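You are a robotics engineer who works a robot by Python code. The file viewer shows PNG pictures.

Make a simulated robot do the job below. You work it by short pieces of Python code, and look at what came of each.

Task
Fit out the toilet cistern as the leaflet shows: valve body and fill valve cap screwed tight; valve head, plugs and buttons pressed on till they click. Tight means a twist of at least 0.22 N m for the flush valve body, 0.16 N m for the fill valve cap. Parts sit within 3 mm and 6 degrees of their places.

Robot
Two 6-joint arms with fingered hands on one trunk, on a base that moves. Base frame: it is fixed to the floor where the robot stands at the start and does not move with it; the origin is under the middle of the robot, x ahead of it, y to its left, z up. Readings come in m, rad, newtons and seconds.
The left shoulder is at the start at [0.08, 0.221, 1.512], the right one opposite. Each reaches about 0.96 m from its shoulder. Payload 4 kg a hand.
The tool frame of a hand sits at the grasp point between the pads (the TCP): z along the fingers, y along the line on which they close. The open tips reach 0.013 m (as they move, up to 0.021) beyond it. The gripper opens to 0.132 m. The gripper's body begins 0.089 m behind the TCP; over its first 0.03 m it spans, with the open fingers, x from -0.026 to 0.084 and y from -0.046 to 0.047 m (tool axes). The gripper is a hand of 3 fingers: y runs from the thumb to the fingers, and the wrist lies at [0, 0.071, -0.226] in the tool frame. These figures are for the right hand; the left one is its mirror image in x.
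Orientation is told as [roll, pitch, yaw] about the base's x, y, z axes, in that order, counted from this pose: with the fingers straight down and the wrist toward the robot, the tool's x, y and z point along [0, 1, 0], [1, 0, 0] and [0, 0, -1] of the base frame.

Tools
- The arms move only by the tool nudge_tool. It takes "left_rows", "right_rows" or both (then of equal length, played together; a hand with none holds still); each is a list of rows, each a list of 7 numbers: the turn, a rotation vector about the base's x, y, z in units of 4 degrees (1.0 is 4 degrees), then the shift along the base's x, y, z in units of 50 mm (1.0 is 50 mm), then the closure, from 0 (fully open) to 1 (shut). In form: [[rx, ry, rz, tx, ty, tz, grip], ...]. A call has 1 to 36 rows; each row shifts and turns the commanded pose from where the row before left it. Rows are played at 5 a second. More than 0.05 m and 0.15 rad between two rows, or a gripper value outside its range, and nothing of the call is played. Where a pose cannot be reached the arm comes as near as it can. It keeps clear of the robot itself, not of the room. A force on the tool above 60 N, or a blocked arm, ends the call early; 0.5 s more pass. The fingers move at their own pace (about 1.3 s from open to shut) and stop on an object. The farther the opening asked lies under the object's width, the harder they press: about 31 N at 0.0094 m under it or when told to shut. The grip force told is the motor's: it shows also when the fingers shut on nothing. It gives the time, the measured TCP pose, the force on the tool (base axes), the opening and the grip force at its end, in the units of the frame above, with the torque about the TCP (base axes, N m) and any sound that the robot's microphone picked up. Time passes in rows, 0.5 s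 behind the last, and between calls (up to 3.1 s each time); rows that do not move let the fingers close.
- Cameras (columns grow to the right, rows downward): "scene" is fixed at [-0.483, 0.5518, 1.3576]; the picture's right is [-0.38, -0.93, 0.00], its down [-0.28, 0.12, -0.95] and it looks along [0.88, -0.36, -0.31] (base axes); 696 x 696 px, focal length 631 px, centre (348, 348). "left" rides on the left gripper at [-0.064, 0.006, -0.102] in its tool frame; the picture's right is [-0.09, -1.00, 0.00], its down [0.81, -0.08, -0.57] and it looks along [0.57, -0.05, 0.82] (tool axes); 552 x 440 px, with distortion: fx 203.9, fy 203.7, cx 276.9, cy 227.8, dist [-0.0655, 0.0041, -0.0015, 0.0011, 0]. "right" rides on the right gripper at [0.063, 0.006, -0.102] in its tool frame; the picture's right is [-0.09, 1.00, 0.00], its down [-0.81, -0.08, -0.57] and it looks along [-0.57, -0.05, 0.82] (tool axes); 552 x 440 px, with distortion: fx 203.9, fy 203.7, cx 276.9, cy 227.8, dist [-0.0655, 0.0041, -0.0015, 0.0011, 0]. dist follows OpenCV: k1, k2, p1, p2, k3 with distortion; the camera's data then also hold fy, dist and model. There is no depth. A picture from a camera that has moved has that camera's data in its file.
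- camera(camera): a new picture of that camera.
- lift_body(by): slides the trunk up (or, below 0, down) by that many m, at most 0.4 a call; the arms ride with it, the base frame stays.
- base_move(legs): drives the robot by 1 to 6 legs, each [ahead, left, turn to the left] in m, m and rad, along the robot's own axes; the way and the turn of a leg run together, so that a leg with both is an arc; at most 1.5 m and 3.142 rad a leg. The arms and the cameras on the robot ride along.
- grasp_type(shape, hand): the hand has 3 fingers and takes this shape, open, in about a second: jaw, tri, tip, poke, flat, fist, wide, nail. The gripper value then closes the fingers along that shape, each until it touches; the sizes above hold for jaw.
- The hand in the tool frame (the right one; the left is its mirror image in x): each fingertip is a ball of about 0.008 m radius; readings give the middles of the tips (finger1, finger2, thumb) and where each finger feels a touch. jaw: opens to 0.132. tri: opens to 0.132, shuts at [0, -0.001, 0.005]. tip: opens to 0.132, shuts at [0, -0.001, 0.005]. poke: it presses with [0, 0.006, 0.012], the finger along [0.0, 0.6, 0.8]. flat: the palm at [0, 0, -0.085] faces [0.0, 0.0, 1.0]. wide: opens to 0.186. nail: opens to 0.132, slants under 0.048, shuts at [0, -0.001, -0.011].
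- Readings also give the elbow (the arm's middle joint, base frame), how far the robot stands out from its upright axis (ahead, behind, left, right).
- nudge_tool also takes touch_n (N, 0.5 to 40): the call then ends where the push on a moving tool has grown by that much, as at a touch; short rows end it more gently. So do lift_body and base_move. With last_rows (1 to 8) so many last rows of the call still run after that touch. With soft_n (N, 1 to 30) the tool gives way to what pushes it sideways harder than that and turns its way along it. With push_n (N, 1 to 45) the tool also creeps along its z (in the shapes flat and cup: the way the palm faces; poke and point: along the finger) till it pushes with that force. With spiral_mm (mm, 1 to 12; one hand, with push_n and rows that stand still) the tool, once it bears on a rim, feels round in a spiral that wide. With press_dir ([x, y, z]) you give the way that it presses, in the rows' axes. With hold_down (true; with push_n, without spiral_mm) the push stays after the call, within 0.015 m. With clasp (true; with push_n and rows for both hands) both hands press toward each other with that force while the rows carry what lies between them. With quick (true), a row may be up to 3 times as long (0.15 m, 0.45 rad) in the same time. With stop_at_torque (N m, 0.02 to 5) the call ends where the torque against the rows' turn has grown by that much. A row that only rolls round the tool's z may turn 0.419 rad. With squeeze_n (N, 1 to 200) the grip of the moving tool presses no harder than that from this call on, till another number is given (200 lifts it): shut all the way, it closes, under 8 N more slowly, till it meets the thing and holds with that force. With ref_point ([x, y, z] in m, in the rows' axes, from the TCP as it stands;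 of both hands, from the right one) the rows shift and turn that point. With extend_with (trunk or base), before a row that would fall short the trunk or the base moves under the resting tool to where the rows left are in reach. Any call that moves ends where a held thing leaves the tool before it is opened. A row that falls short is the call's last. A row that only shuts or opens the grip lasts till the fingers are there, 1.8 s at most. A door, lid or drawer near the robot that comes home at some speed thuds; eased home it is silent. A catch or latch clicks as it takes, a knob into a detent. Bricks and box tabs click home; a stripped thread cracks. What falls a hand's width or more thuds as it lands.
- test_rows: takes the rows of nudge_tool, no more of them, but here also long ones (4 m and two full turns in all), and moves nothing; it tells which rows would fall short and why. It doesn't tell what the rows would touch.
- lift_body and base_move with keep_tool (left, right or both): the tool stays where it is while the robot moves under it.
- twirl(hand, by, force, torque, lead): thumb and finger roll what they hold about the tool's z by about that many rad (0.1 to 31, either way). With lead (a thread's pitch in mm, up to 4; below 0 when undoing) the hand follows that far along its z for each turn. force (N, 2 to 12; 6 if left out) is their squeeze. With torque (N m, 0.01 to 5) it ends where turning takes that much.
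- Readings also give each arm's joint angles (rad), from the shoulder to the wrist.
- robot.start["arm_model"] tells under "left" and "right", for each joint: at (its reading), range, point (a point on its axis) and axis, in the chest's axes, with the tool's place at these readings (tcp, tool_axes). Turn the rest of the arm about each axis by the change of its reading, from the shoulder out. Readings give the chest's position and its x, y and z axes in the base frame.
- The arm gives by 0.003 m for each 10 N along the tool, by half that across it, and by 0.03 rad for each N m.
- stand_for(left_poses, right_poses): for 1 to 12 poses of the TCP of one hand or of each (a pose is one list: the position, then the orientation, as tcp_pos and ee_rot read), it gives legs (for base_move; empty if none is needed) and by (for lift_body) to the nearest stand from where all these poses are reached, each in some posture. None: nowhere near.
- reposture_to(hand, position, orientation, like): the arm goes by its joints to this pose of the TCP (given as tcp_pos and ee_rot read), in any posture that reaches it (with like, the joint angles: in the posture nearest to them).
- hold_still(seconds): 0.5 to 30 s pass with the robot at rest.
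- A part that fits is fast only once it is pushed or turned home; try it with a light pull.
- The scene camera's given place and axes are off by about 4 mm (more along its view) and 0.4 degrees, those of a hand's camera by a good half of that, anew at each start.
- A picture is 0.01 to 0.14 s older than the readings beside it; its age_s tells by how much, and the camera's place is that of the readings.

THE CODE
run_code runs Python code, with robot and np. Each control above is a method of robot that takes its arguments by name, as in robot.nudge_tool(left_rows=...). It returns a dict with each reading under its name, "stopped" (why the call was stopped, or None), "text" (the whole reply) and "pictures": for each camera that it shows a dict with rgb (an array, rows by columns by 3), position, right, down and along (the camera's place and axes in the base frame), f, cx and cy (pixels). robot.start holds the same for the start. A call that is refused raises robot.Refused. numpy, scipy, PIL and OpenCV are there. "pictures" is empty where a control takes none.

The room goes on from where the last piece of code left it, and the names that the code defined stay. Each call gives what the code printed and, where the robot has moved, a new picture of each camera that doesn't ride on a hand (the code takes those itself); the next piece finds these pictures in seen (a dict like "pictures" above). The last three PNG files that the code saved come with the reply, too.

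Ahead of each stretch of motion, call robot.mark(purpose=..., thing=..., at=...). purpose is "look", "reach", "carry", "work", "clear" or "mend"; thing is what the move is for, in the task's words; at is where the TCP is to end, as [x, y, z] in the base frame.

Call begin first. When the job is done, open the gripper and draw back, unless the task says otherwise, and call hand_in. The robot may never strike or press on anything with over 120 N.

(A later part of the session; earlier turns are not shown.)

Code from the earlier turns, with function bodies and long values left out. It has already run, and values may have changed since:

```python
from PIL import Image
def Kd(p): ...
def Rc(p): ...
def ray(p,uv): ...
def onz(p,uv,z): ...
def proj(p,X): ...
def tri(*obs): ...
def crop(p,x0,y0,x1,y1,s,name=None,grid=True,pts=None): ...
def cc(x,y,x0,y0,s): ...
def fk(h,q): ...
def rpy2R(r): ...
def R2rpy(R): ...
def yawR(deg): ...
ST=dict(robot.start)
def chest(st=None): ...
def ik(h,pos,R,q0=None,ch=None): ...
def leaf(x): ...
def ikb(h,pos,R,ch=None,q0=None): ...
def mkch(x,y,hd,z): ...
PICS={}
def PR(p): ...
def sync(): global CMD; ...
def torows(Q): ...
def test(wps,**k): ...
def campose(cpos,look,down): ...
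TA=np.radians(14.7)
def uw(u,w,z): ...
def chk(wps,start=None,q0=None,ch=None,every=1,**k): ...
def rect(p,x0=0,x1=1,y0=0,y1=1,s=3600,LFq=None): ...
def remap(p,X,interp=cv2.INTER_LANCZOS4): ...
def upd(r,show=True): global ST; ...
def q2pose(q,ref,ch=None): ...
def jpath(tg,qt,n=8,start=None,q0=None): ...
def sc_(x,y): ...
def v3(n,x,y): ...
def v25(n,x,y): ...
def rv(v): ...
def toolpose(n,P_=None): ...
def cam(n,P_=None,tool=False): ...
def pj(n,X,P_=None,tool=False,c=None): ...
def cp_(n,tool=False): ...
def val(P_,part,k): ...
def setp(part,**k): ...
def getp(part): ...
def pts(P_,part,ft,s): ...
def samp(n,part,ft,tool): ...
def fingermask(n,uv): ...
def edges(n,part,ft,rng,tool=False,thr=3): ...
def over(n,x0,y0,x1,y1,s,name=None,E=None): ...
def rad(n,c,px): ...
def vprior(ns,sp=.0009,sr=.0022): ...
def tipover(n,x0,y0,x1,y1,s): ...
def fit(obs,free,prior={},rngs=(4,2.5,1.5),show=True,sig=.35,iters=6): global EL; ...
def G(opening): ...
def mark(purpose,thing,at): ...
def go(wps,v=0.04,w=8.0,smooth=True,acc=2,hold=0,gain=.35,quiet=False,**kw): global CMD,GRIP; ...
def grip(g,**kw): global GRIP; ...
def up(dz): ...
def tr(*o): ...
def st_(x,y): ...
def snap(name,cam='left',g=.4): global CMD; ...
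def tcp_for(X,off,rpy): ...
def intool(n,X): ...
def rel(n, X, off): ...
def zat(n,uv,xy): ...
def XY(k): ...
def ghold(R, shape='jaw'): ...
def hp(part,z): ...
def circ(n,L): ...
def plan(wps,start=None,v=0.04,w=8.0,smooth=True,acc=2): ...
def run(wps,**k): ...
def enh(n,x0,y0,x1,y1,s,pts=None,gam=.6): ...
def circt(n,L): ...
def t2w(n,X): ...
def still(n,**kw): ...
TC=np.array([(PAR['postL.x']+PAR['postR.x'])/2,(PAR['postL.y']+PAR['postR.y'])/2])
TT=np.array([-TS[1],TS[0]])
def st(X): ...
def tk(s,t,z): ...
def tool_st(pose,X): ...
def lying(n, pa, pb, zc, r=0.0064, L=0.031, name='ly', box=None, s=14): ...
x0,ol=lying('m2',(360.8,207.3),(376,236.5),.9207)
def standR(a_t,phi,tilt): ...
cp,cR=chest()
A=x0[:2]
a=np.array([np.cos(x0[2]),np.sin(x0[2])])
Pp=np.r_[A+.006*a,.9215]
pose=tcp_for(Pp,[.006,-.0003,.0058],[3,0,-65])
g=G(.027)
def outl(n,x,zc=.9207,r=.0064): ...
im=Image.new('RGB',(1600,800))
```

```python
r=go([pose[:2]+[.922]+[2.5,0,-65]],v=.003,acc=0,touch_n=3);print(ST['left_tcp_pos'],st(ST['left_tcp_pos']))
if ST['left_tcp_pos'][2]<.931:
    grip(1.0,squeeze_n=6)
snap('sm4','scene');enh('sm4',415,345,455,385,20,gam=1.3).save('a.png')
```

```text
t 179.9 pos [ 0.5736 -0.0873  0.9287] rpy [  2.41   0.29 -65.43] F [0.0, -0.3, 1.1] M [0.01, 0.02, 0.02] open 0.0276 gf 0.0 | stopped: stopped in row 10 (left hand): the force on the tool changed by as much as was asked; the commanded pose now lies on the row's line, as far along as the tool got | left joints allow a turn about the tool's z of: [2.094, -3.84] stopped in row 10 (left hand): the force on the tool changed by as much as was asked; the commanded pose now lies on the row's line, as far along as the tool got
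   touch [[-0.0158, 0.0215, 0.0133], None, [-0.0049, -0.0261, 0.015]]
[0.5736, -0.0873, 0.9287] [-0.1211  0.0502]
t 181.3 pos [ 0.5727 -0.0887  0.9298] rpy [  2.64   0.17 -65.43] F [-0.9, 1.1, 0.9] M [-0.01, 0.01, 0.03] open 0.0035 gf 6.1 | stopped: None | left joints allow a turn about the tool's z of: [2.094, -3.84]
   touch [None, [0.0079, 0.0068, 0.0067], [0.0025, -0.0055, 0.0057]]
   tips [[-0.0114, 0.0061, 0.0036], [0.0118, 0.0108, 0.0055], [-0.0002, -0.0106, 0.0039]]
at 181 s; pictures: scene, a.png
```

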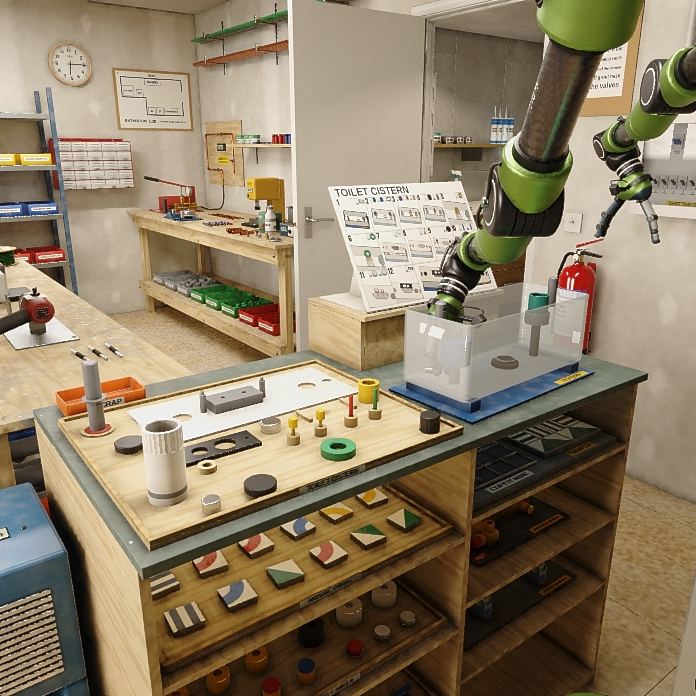

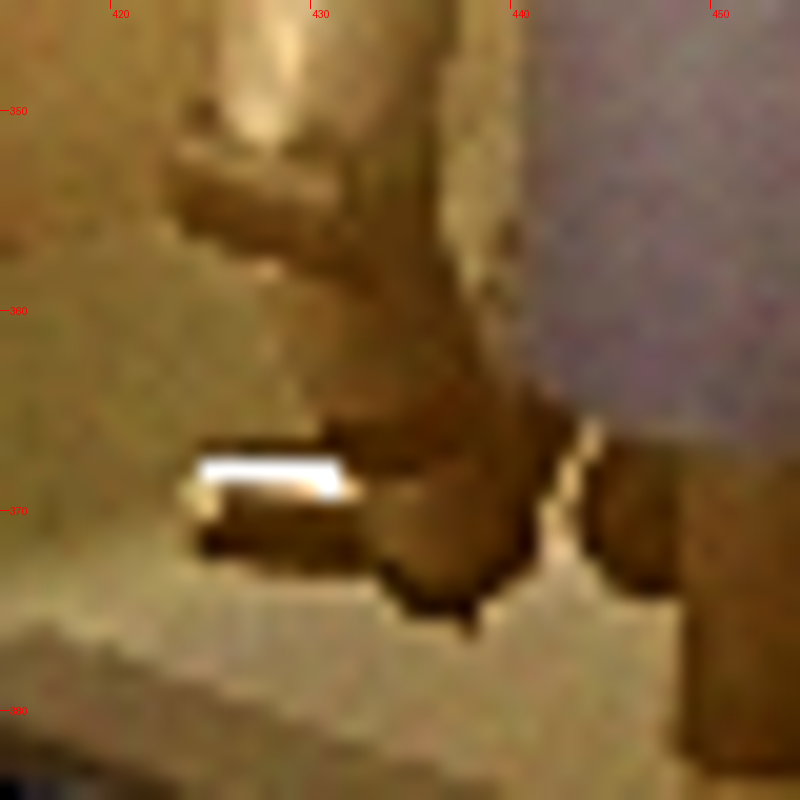

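```python
go([tk(-.120,.0485,.938)+[2.5,0,-66],tk(-.085,.040,.965)+[6,0,-72]],v=.008,w=3);snap('m5')
enh('m5',220,160,340,290,9).save('a.png')
```

```text
t 183.7 pos [ 0.5759 -0.1245  0.9652] rpy [  5.5    0.   -72.77] F [8.0, 1.2, -3.6] M [-0.13, 0.25, -0.29] open 0.0014 gf 5.4 | stopped: None | left joints allow a turn about the tool's z of: [2.094, -3.84]
   touch [None, [0.0077, 0.0063, 0.0065], [-0.0086, -0.0439, -0.0456]]
   err mm [0.9 0.3 0.2] deg [-0.15  0.48 -0.77] q [-0.709, 0.522, 0.0, 0.927, -0.574, -1.857, -0.836] chest z 1.578
  snap m5 cam-derived - cmd [2.  0.7 0.3] [-0.22  0.39 -0.7 ]
at 184 s; pictures: scene, a.png
```

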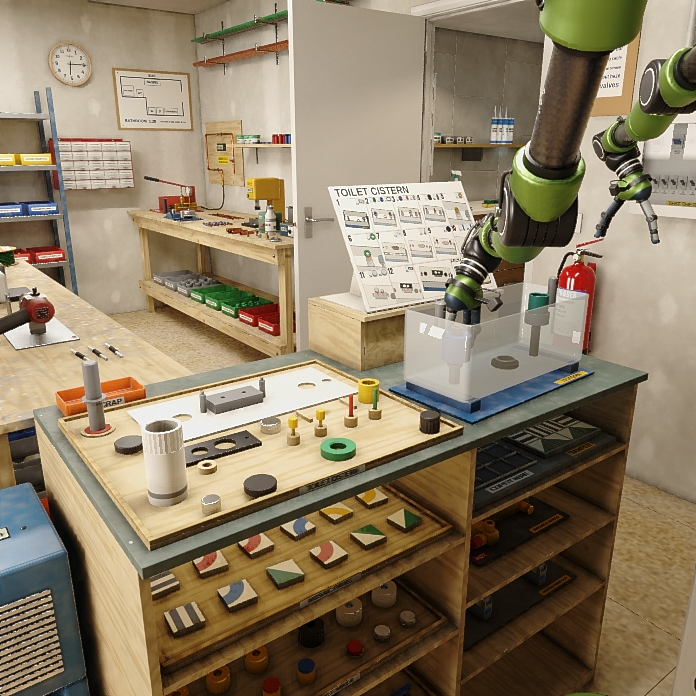

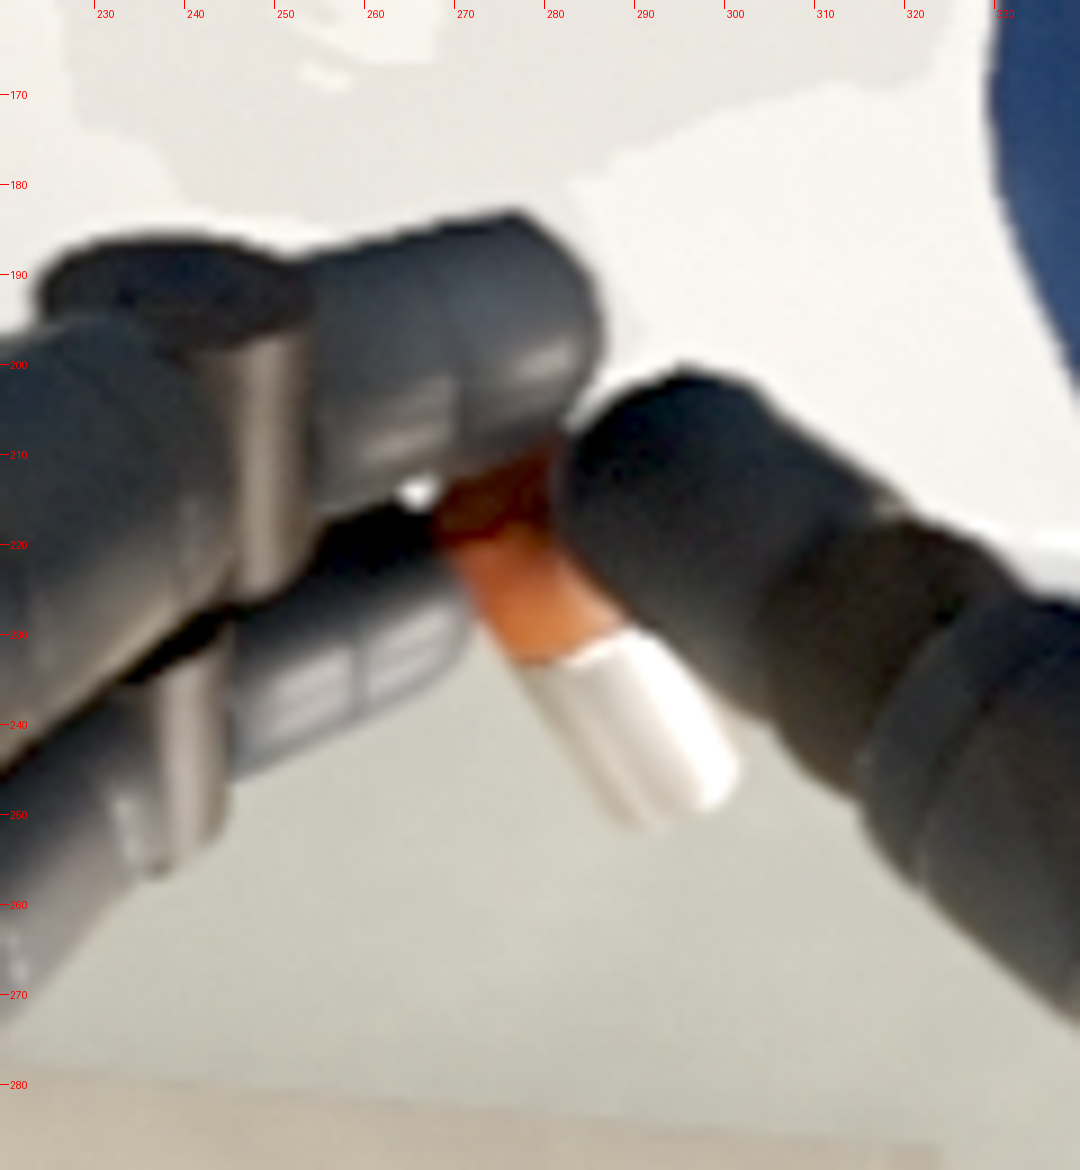

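```python
go([tk(-.080,.044,.965)+[6,0,-73],tk(-.05,.04,.975)+[7,0,-78]],v=.01,w=3)
run([tk(-.04,.03,1.04)+[10,0,-85],tk(-.05,.02,1.12)+[12,0,-110]],v=.025,w=6);snap('m6');snap('sm6','scene')
im=Image.new('RGB',(1700,1000));im.paste(enh('m6',220,160,340,290,7),(0,0));im.paste(crop(PICS['m6'],150,0,552,300,2.1),(850,0));im.paste(enh('sm6',425,310,485,390,4.5,gam=1.3),(850,640));im.save('a.png')
```

```text
t 185.7 pos [ 0.5831 -0.158   0.9752] rpy [  6.99   0.23 -78.15] F [0.4, -0.4, -1.3] M [0.01, 0.01, 0.0] open 0.0027 gf 6.2 | stopped: None | left joints allow a turn about the tool's z of: [2.094, -4.014]
   touch [None, [0.0076, 0.006, 0.0063], [0.0033, -0.0055, 0.0063]]
   err mm [-2.7  0.1  0.2] deg [ 0.22  0.06 -0.15] q [-0.766, 0.572, 0.0, 0.867, -0.604, -1.817, -0.853] chest z 1.5795
t 188.7 pos [ 0.5652 -0.1654  1.1202] rpy [  12.03    0.   -110.12] F [-0.5, -0.3, -0.3] M [0.02, 0.0, 0.02] open 0.0027 gf 6.4 | stopped: None | left joints allow a turn about the tool's z of: [1.396, -0.175]
   touch [None, [0.0075, 0.0057, 0.0066], [0.0031, -0.0049, 0.0062]]
   err mm [-1.5 -1.2  0.2] deg [-0.01 -0.03 -0.12] q [-0.806, 0.353, 0.0, 1.63, -0.757, -1.84, -1.566] chest z 1.5795
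  snap m6 cam-derived - cmd [-1.5 -1.6  0.3] [-0.01 -0.15 -0.21]
at 189 s; pictures: scene, a.png
```

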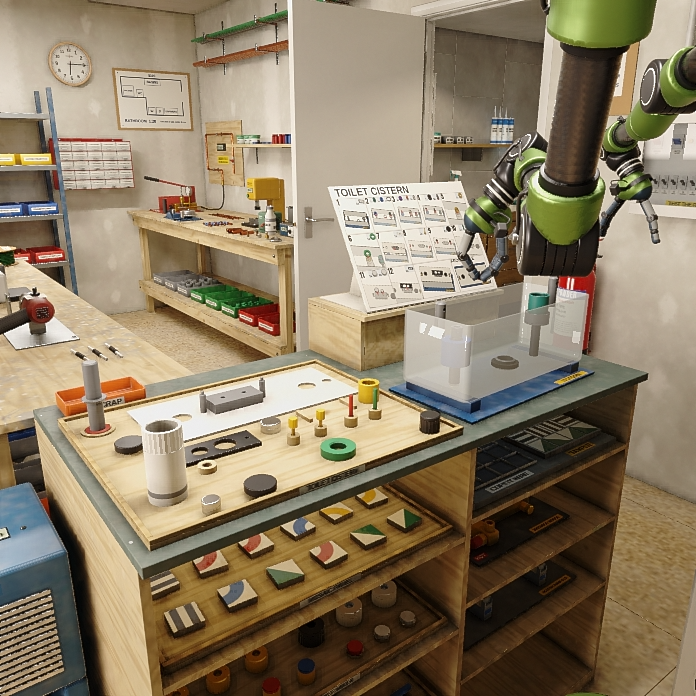

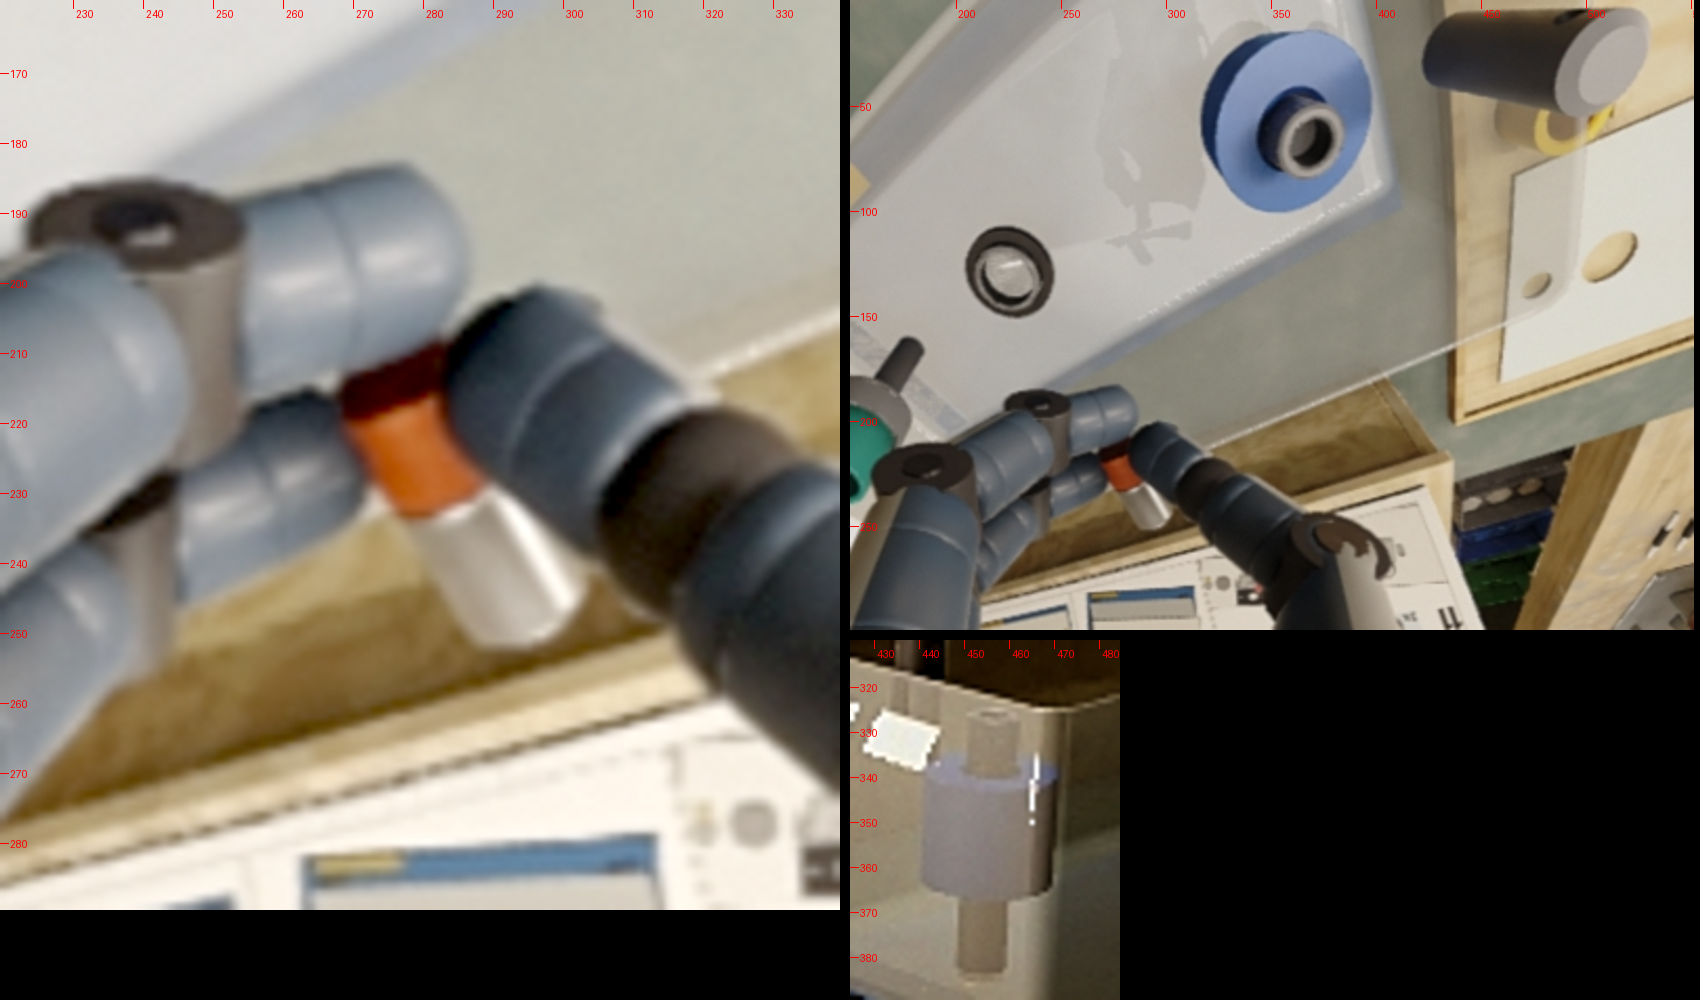

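```python
def dt(g): return max(0.0,(1-g)*.0668+.007)   # tip centre y for a grip value
def handsph(d):
    S=[]
    for x,sg in ((-.012,1),(.012,1),(0,-1)):
        tip=np.array([x,sg*d,.0048]);dip=np.array([x,sg*(d+max(0,.018-.22*d)),-.013]);pip=np.array([x,sg*(.040+.33*d),-.044]);b=np.array([x,sg*.028,-.085])
        S+=[(tip,.0085),(dip,.0095),((dip+pip)/2,.0095),(pip,.012),((pip+b)/2,.011)]
    S+=[((0,.02,-.11),.028),((0,-.02,-.11),.028),((0,0,-.122),.03),((0,.012,-.155),.038),((0,.04,-.188),.042),((0,.071,-.226),.05),((-.07,.006,-.11),.017),((-.045,.006,-.118),.008)]
    return np.array([s[0] for s in S],float),np.array([s[1] for s in S])
CY={}   # name: x,y,r,z0,z1
for k,r_,z1 in (('green',.029,.903),('yellow',.0205,.927),('black',.018,.919),('plug1',.024,.904),('plug2',.024,.904),('body',.029,.999)): CY[k]=XY(k)+[r_,.89,z1]
CY.update(valve=[.607,.574,.019,.89,1.014],red=[.464,.158,.004,.89,.946],grod=[.477,.105,.004,.89,.946],redH=[.464,.158,.012,.89,.907],grodH=[.477,.105,.012,.89,.907],pin1=[.433,.275,.008,.89,.934],pin2=[.447,.2217,.008,.89,.934],pin1H=[.433,.275,.012,.89,.907],pin2H=[.447,.2217,.012,.89,.907],btnL=[.496,.2965,.018,.89,.906],btnS=[.283,.44,.013,.89,.906],orH=[.3935,.423,.0145,.89,.899],
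  postL=XY('postL')+[.01,1.03,1.084],postR=XY('postR')+[.01,1.03,1.084],pipe=XY('pipe')+[.011,.914,1.028],float=XY('pipe')+[.029,.954,1.004],basket=XY('cup')+[.022,.99,1.052],cup=XY('cup')+[.0265,.99,1.014],stem=XY('cup')+[.01,.914,.99])
BX={}  # name: centre xy, yaw, half sizes, z0,z1
aT=np.arctan2(TT[1],TT[0])
for n_,(s_,t_,hs,ht) in dict(wF=(0,-.083,.2,.002),wB=(0,.083,.2,.002),wL=(-.199,0,.002,.085),wR=(.199,0,.002,.085)).items(): BX[n_]=(tk(s_,t_,0)[:2],aT,(ht,hs),.88,1.06)
BX['tankfloor']=(TC,aT,(.085,.2),.88,.914)
BX['table']=(uw(-.10,.63,0)[:2],TA,(.302,.58),0,.88);BX['tray']=(uw(.175,.60,0)[:2],TA,(.235,.283),.88,.890)
BX['box']=(uw(-.42,.85,0)[:2],TA,(.125,.25),.88,1.01);BX['leaflet']=(uw(-.39,.90,0)[:2],TA,(.13,.24),1.0,1.28)
BX['block']=([.624,.332],TA,(.022,.06),.89,.925)
def dists(C,R):
    out={}
    for k,(x,y,r,z0,z1) in CY.items():
        a=np.hypot(C[:,0]-x,C[:,1]-y)-r;b=np.maximum(z0-C[:,2],C[:,2]-z1)
        out[k]=(np.hypot(np.maximum(a,0),np.maximum(b,0))+np.minimum(np.maximum(a,b),0)-R).min()
    for k,(c,a,h,z0,z1) in BX.items():
        D=C[:,:2]-np.array(c);q=np.c_[np.abs(D@[np.cos(a),np.sin(a)])-h[0],np.abs(D@[-np.sin(a),np.cos(a)])-h[1],np.maximum(z0-C[:,2],C[:,2]-z1)]
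        out[k]=(np.linalg.norm(np.maximum(q,0),axis=1)+np.minimum(q.max(1),0)-R).min()
    return out
def clear(wps,held=(),d=None,lim=.022,start=None,q0=None,ch=None,**k):
    Q=plan(wps,start=start,**k);Q=np.array([np.interp(np.linspace(0,len(Q)-1,3*len(Q)),np.arange(len(Q)),Q[:,j]) for j in range(7)]).T
    q=np.array(ST['left_joint angles'] if q0 is None else q0,float);cp,cR=ch or chest();worst={};emax=0;qs=[]
    for i,p in enumerate(Q):
        C,R=handsph(d if d is not None else dt(p[6]))
        if len(held): C=np.vstack([C,[h[0] for h in held]]);R=np.r_[R,[h[1] for h in held]]
        Rm=PR(p);C=p[:3]+C@Rm.T
        if i%3==0 or i==len(Q)-1:
            if q[3]<.4: q=q.copy();q[3]+=.2;q[1]-=.1
            q,e=ik('left',p[:3],Rm,q,ch);emax=max(emax,e);qs.append(q);el=cp+cR@fk('left',q)[2]
        wr=p[:3]+Rm@[0,.071,-.226];C=np.vstack([C,[wr+(el-wr)*t for t in (.2,.4,.6,.8,1)]]);R=np.r_[R,.045,.04,.05,.055,.075]
        for n_,v in dists(C,R).items():
            if v<worst.get(n_,(9,))[0]: worst[n_]=(v,i/(len(Q)-1))
    qs=np.array(qs);print('  clear:',{n_:(round(v*1e3),round(f,2)) for n_,(v,f) in sorted(worst.items(),key=lambda t:t[1][0]) if v<lim},'ik err',round(emax,4),'q4min',qs[:,3].min().round(2),'q6',qs[:,5].min().round(2),'q7',qs[:,6].min().round(2),qs[:,6].max().round(2),'rows',len(Q)//3-1)
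    return qs[-1]
# head in the pinch
ct=cp_('m6',tool=True);Ah=onz(ct,(275.6,213.3),.0068)
o_,v_=ray(ct,(293,244.7));ts=np.linspace(.1,.16,600);Ls=np.linalg.norm(o_+v_*ts[:,None]-Ah,axis=1);print(Ah,onz(ct,(293,244.7),.0068),np.linalg.norm(onz(ct,(293,244.7),.0068)-Ah))
def tcyl(n,A,B,r=.0064,ls=(0,.012,.031)):
    a=(B-A)/np.linalg.norm(B-A);b=np.cross(a,[0,0,1]);b/=np.linalg.norm(b);c=np.cross(a,b);th=np.linspace(0,2*np.pi,36)[:,None]
    return np.vstack([pj(n,A+a*l+r*(np.cos(th)*b+np.sin(th)*c),tool=True) for l in ls])
Bh=onz(ct,(293,244.7),.0068)
enh('m6',255,195,315,260,15,tcyl('m6',Ah,Bh)).save('a.png')
```

```text
[0.0011 0.0019 0.0068] [ 0.0254 -0.0125  0.0068] 0.02826062534511498
at 189 s; pictures: a.png
```

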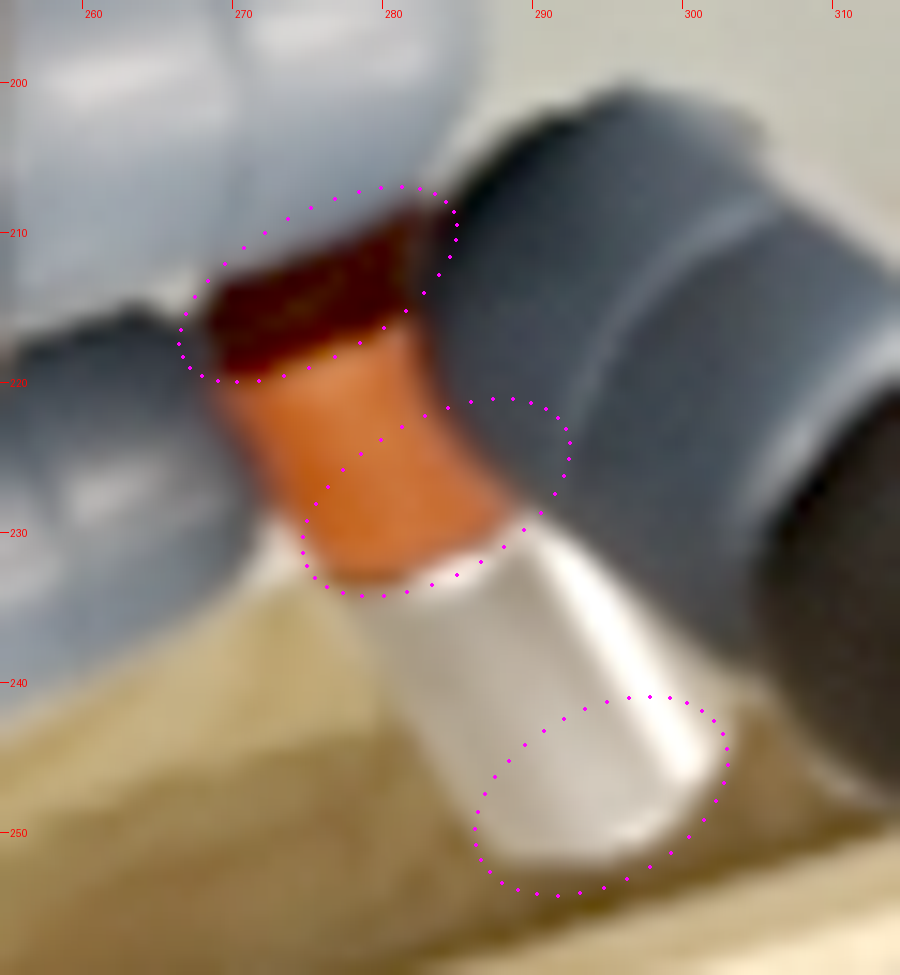

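```python
import inspect
p=snap('s_a','scene'); p2=snap('m7')
from PIL import Image
Image.fromarray(p['rgb']).resize((1392,1392),Image.LANCZOS).save('a.png')
Image.fromarray(p2['rgb']).resize((1104,880),Image.LANCZOS).save('b.png')
print(CY);print(BX)
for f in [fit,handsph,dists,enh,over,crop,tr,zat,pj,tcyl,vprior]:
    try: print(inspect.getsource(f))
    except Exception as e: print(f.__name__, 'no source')
```

```text
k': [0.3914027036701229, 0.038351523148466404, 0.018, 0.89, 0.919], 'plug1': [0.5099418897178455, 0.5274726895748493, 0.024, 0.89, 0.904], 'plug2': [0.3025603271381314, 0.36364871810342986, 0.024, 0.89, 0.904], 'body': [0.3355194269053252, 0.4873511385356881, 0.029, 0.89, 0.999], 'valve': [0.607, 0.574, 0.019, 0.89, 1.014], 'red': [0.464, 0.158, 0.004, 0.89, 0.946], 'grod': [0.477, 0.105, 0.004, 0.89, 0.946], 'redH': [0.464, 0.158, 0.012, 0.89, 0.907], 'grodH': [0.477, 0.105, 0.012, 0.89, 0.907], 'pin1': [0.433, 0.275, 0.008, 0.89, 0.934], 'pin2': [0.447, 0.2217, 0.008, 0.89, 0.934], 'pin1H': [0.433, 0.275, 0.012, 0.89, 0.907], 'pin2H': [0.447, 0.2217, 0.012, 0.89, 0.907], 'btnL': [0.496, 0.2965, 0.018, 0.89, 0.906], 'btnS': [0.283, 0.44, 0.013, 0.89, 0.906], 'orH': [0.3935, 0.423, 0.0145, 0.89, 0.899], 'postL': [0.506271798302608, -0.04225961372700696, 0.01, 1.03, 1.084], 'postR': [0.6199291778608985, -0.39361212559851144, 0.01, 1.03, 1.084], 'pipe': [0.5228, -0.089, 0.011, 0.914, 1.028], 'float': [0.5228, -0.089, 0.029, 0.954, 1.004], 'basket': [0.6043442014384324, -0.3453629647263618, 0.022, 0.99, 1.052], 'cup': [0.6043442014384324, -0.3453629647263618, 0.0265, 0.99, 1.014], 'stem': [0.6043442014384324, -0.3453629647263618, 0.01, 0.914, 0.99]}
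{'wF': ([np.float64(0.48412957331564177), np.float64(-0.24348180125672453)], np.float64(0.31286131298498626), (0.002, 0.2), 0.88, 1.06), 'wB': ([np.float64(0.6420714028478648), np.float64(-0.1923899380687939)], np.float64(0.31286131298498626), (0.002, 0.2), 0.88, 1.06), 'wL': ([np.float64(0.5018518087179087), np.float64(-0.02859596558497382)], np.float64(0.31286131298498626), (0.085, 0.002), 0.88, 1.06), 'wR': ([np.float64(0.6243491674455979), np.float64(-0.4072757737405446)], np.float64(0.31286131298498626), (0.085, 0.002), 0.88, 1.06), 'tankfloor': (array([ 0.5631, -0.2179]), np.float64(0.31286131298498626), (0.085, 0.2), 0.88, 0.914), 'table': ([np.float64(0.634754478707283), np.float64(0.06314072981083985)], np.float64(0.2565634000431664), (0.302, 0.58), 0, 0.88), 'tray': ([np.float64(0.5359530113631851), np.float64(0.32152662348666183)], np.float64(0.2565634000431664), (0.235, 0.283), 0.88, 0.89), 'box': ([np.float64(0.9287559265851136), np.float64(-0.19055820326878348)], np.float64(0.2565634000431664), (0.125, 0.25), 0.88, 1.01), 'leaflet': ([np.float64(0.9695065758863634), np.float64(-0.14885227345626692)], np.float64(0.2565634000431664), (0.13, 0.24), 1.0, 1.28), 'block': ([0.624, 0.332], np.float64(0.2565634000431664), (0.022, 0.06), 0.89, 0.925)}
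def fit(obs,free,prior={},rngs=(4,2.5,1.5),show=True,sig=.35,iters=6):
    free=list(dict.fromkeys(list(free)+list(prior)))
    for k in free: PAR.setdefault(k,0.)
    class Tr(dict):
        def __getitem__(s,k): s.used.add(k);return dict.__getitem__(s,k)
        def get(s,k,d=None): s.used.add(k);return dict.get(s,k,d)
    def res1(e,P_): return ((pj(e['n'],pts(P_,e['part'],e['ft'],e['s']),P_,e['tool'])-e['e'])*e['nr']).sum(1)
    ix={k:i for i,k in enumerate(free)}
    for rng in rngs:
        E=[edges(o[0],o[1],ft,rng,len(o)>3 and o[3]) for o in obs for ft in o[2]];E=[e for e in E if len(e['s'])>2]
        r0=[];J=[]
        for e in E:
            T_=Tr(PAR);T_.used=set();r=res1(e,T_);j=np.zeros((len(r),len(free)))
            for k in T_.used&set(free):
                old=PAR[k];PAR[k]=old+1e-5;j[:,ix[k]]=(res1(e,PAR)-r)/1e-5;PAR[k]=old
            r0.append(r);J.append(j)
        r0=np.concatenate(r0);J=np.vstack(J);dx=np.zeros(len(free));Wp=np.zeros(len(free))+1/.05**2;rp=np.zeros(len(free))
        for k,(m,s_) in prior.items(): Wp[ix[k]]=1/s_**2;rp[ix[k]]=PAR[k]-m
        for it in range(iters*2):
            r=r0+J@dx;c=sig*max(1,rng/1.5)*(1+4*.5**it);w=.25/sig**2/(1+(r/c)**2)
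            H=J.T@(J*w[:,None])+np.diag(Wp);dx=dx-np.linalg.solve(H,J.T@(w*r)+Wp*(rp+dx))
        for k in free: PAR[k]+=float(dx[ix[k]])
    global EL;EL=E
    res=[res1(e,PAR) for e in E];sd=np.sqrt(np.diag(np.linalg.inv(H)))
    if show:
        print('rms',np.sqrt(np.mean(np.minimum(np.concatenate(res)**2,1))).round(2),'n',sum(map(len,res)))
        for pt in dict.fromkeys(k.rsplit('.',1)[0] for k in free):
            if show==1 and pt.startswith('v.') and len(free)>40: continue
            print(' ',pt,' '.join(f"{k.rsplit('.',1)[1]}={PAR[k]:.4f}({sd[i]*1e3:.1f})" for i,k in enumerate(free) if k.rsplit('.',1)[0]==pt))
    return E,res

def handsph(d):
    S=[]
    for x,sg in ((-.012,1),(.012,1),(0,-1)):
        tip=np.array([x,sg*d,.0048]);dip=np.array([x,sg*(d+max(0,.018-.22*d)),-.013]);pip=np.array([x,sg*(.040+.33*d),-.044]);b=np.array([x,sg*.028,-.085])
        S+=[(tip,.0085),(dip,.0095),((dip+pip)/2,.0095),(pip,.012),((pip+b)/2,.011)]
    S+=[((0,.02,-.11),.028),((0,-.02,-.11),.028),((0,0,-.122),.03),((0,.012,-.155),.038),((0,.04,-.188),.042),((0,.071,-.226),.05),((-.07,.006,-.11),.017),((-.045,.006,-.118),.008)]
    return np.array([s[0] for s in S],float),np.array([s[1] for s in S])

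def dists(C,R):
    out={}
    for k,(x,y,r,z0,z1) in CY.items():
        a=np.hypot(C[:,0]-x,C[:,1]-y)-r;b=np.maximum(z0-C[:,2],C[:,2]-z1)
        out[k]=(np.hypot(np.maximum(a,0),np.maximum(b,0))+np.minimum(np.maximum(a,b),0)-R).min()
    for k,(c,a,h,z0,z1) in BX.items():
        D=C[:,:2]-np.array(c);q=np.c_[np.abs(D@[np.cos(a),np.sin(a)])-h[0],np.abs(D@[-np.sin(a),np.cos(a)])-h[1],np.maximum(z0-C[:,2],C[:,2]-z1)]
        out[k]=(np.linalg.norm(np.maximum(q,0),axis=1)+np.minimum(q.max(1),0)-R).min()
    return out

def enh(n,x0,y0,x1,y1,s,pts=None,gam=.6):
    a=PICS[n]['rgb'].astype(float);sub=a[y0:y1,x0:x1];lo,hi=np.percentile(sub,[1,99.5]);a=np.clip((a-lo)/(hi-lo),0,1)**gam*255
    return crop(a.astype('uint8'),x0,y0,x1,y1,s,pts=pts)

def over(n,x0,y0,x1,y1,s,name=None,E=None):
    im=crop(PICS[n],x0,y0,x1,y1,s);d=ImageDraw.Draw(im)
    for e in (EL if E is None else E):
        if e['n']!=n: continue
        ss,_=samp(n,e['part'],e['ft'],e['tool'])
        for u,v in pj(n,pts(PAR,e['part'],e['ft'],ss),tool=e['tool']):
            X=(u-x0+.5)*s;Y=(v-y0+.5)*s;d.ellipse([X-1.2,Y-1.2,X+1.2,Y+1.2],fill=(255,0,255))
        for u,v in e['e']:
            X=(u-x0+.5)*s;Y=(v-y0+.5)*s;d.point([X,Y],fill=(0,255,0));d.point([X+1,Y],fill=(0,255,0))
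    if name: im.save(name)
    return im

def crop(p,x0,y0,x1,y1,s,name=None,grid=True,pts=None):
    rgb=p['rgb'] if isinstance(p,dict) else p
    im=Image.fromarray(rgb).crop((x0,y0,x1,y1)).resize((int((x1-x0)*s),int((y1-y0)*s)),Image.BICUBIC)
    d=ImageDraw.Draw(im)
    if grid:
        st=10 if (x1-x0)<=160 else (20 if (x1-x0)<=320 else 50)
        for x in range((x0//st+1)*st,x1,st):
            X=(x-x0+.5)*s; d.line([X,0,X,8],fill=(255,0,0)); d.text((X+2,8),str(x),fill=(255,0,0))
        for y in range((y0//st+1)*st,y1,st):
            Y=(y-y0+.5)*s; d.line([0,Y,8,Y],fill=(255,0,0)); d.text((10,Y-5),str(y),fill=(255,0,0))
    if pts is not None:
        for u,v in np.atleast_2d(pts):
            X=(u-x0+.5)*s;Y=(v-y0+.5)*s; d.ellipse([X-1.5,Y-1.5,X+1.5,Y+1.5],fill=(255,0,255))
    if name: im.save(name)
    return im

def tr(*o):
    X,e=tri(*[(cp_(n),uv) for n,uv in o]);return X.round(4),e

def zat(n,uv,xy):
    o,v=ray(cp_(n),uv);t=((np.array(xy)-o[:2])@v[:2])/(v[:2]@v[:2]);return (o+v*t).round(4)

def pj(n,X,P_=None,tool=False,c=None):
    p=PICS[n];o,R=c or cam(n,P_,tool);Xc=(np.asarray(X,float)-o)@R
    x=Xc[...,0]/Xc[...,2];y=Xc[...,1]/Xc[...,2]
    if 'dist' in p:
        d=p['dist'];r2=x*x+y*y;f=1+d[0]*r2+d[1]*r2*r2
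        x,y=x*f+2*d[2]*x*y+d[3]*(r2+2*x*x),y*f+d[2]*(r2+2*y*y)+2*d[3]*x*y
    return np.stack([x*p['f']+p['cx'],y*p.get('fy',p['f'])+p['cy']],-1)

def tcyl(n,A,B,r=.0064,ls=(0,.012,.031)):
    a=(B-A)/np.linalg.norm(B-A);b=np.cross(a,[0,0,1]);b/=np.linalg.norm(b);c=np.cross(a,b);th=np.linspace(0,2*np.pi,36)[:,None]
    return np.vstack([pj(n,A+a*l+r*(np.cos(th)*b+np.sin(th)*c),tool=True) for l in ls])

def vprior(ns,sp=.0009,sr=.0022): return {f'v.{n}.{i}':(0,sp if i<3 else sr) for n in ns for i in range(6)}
at 189 s; pictures: a.png, b.png
```

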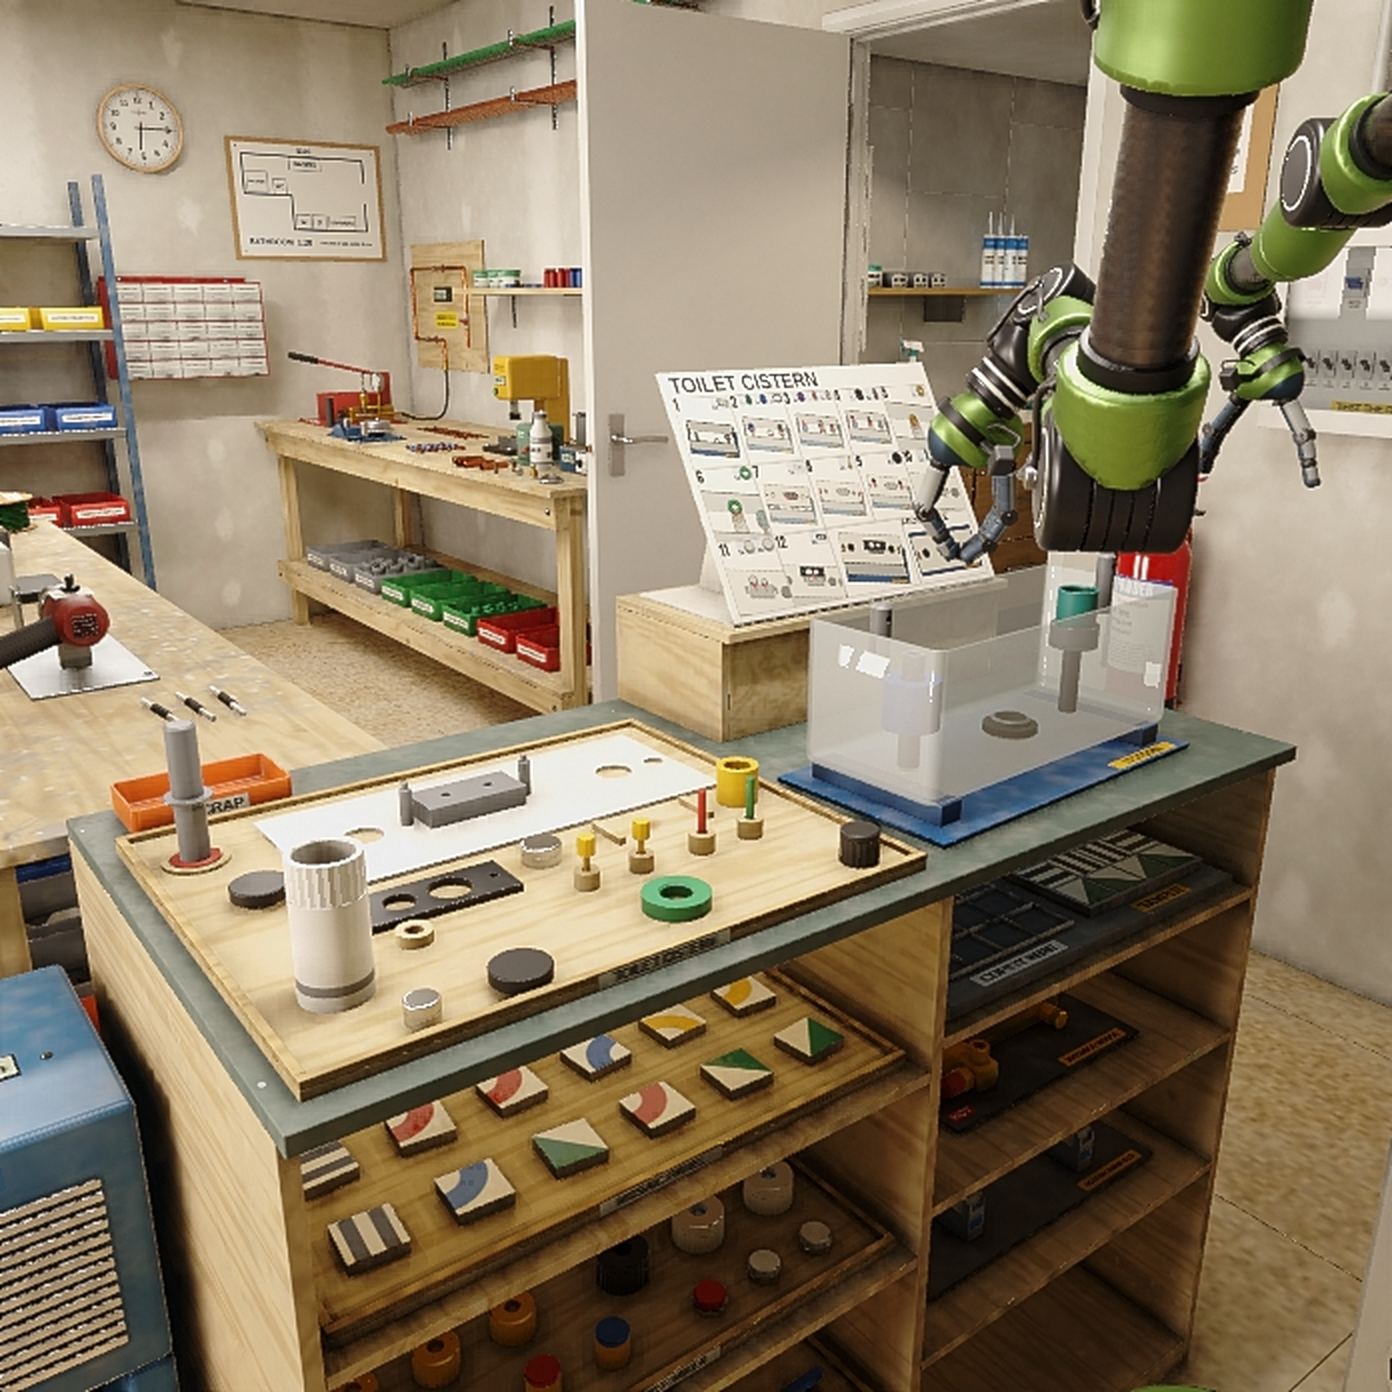

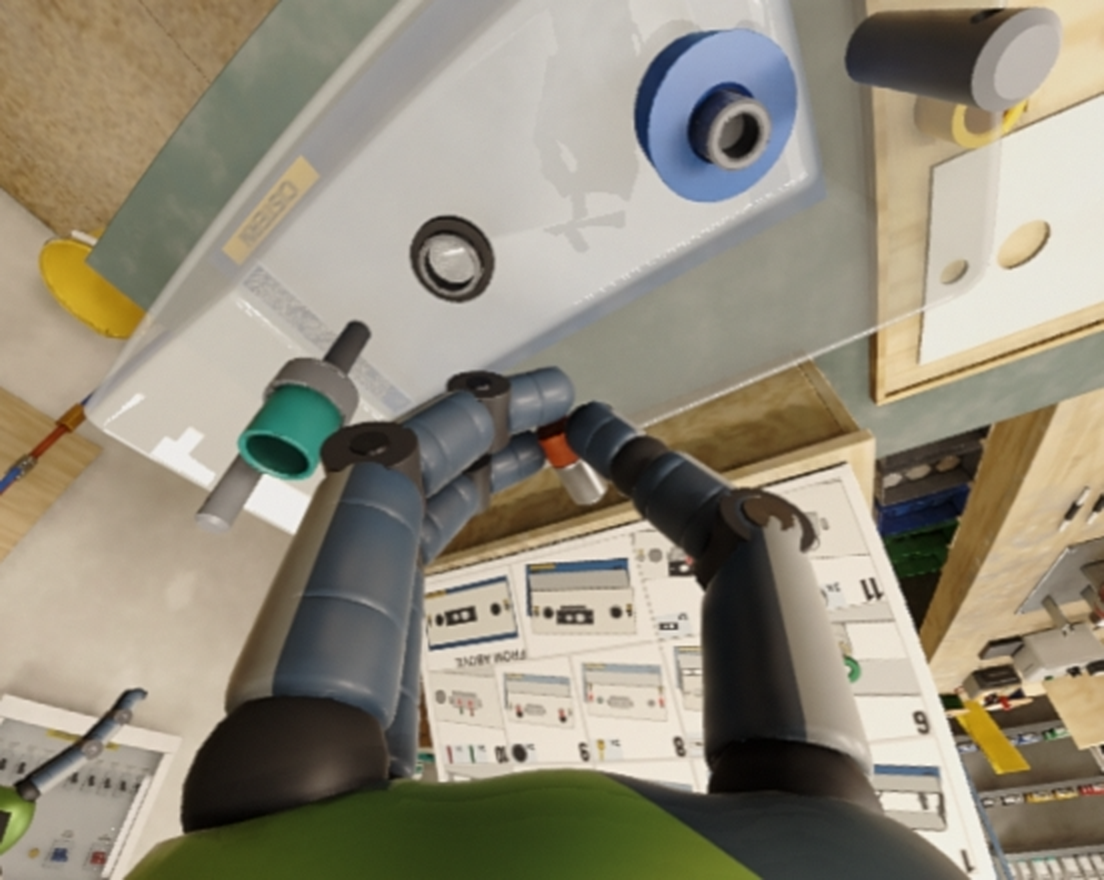

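```python
A_t=np.array([0.001,0.002,0.0068]);B_t=np.array([0.026,-0.013,0.008]);a_t=(B_t-A_t)/np.linalg.norm(B_t-A_t)
print(a_t,np.linalg.norm(B_t-A_t))
enh('m7',250,180,330,270,11,pts=tcyl('m7',A_t,B_t,ls=(0,.012,.0295))).save('a.png')
for phi in (30,40,50,60):
  for tilt in (8,12):
    R=standR(a_t,phi,tilt);rpy=np.degrees(R2rpy(R));pos=np.array([.3935,.423,.895])-R@B_t
    q,e=ik('left',pos,R,[0.82,-0.07,0,1.13,1.41,-0.79,-0.5])
    C,Rr=handsph(.007);d=dists(pos+C@R.T,Rr)
    print(phi,tilt,rpy.round(1),pos.round(4),q.round(2),round(e,4),{k:round(v*1e3) for k,v in d.items() if v<.03},'axis',(R@a_t).round(2))
```

```text
[ 0.8568 -0.5141  0.0411] 0.02917944481994131
30 8 [-78.  -30.4 113.8] [0.3923 0.4197 0.9249] [ 0.99  0.08  0.    0.95  1.22 -1.2  -0.74] 0.0 {'plug2': 3, 'body': 10, 'orH': 10, 'table': 19, 'tray': 9} axis [-0.12 -0.07 -0.99]
30 12 [-73.4 -29.9 111.5] [0.3941 0.4208 0.9251] [ 0.98  0.07  0.    1.02  1.14 -1.21 -0.62] 0.0 {'plug2': 10, 'body': 9, 'orH': 10, 'table': 23, 'tray': 13} axis [-0.18 -0.1  -0.98]
40 8 [-78.  -30.4 123.8] [0.3929 0.4196 0.9249] [ 0.91 -0.01  0.    1.05  1.31 -1.   -0.65] 0.0 {'plug2': 4, 'body': 21, 'orH': 10, 'table': 19, 'tray': 9} axis [-0.11 -0.09 -0.99]
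40 12 [-73.4 -29.9 121.5] [0.3945 0.4209 0.9251] [ 0.9  -0.02  0.    1.12  1.21 -1.01 -0.51] 0.0 {'plug2': 11, 'body': 18, 'orH': 10, 'table': 23, 'tray': 13} axis [-0.16 -0.13 -0.98]
50 8 [-78.  -30.4 133.8] [0.3935 0.4195 0.9249] [ 0.81 -0.07  0.    1.12  1.4  -0.76 -0.58] 0.0 {'plug2': 13, 'body': 29, 'orH': 10, 'table': 19, 'tray': 9} axis [-0.09 -0.11 -0.99]
50 12 [-73.4 -29.9 131.5] [0.3948 0.4211 0.9251] [ 0.8  -0.08  0.    1.18  1.26 -0.78 -0.4 ] 0.0 {'plug2': 19, 'body': 28, 'orH': 10, 'table': 23, 'tray': 13} axis [-0.13 -0.16 -0.98]
60 8 [-78.  -30.4 143.8] [0.3941 0.4196 0.9249] [ 0.67 -0.1   0.    1.15  1.5  -0.49 -0.52] 0.0 {'plug2': 24, 'orH': 10, 'table': 19, 'tray': 9} axis [-0.07 -0.12 -0.99]
60 12 [-73.4 -29.9 141.5] [0.3951 0.4214 0.9251] [ 0.68 -0.11  0.    1.21  1.29 -0.52 -0.27] 0.0 {'orH': 10, 'table': 23, 'tray': 13} axis [-0.1  -0.18 -0.98]
at 189 s; pictures: a.png
```

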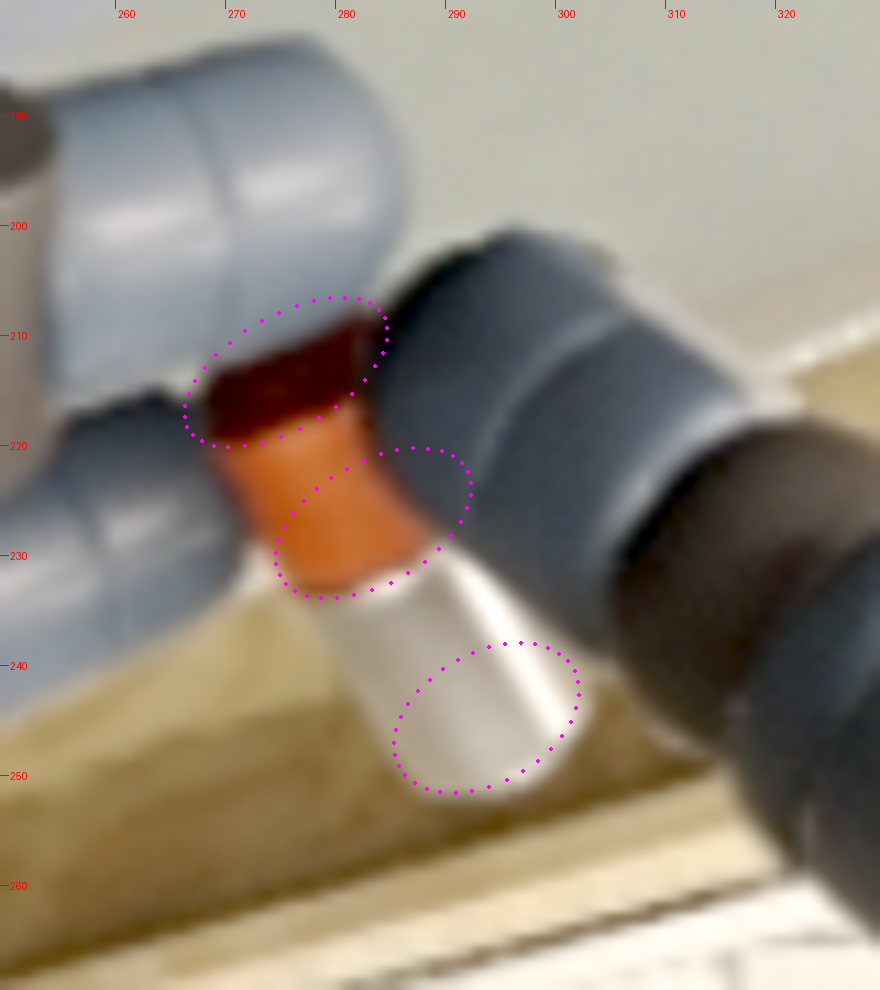

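```python
R=standR(a_t,56,12);rpy=np.degrees(R2rpy(R));print(rpy)
hov=np.r_[np.array([.3935,.423,.899+.012])-R@B_t,rpy]
hi=hov.copy();hi[2]+=.09;hi[:2]-=R[:2,2]*.01
qt,_=ik('left',hi[:3],R,[0.75,-0.1,0,1.18,1.28,-0.6,-0.3]);print(qt)
W=jpath(hi,qt,n=10)
for w in W: print(np.round(w,3))
held=[(B_t,.007)]
hv=hov.copy();hv[3:]=W[-1][3:]
clear(W+[hv],held=held,d=.007,lim=.06)
```

```text
[-73.38   -29.896  137.5378]
[ 0.7306 -0.243   0.      1.6736  0.9353 -0.7737  0.1258]
[   0.591   -0.122    1.09    17.847   -9.713 -101.086]
[  0.609  -0.077   1.068  22.753 -20.83  -91.054]
[  0.621  -0.028   1.054  26.131 -33.09  -79.412]
[  0.627   0.027   1.047  26.786 -46.104 -64.954]
[  0.624   0.089   1.047  21.508 -59.091 -44.387]
[  0.609   0.158   1.049   0.692 -69.632  -7.954]
[  0.579   0.23    1.051 -41.646 -70.597  50.537]
[  0.532   0.302   1.05  -67.036 -60.188  92.913]
[  0.468   0.365   1.044 -73.921 -45.587 118.022]
[  0.39    0.413   1.031 -73.38  -29.896 137.538]
  clear: {'wB': (-9, 0.17), 'orH': (5, 1.0), 'wL': (7, 0.2), 'tray': (14, 1.0), 'postL': (18, 0.23), 'table': (24, 1.0), 'body': (30, 1.0), 'plug2': (39, 1.0)} ik err 0.0 q4min 1.28 q6 -1.83 q7 -1.56 0.12 rows 33
at 189 s; pictures: none, as the robot has not moved
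```

```python
W=np.array(jpath(hi,qt,n=16));f=np.linspace(0,1,17)[1:]
W[:,2]=np.interp(f,[0,.15,.4,.6,.85,1],[1.12,1.125,1.125,1.09,1.04,0.995])
W[:,0]-=np.interp(f,[0,.3,.7,1],[0,.04,.04,0])
hv=hov.copy();hv[3:]=W[-1][3:];hv[2]+=.006
WW=[list(w) for w in W]+[list(hv)]
clear(WW,held=held,d=.007,lim=.06,v=.035,w=8)
rows=torows(plan(WW,v=.045,w=10));print(len(rows));print(robot.test_rows(left_rows=rows[:36])['text'])
```

```text
clear: {'orH': (11, 1.0), 'tray': (20, 1.0), 'table': (30, 1.0), 'body': (30, 1.0), 'plug2': (44, 1.0), 'wB': (49, 0.27), 'wL': (49, 0.27)} ik err 0.0 q4min 1.31 q6 -1.83 q7 -1.56 -0.01 rows 32
26
every row is in reach
left fingertips at the last pose, as now bent (base frame): [[0.402, 0.426, 0.958], [0.386, 0.434, 0.941], [0.405, 0.418, 0.94]]
at 189 s; pictures: scene
```

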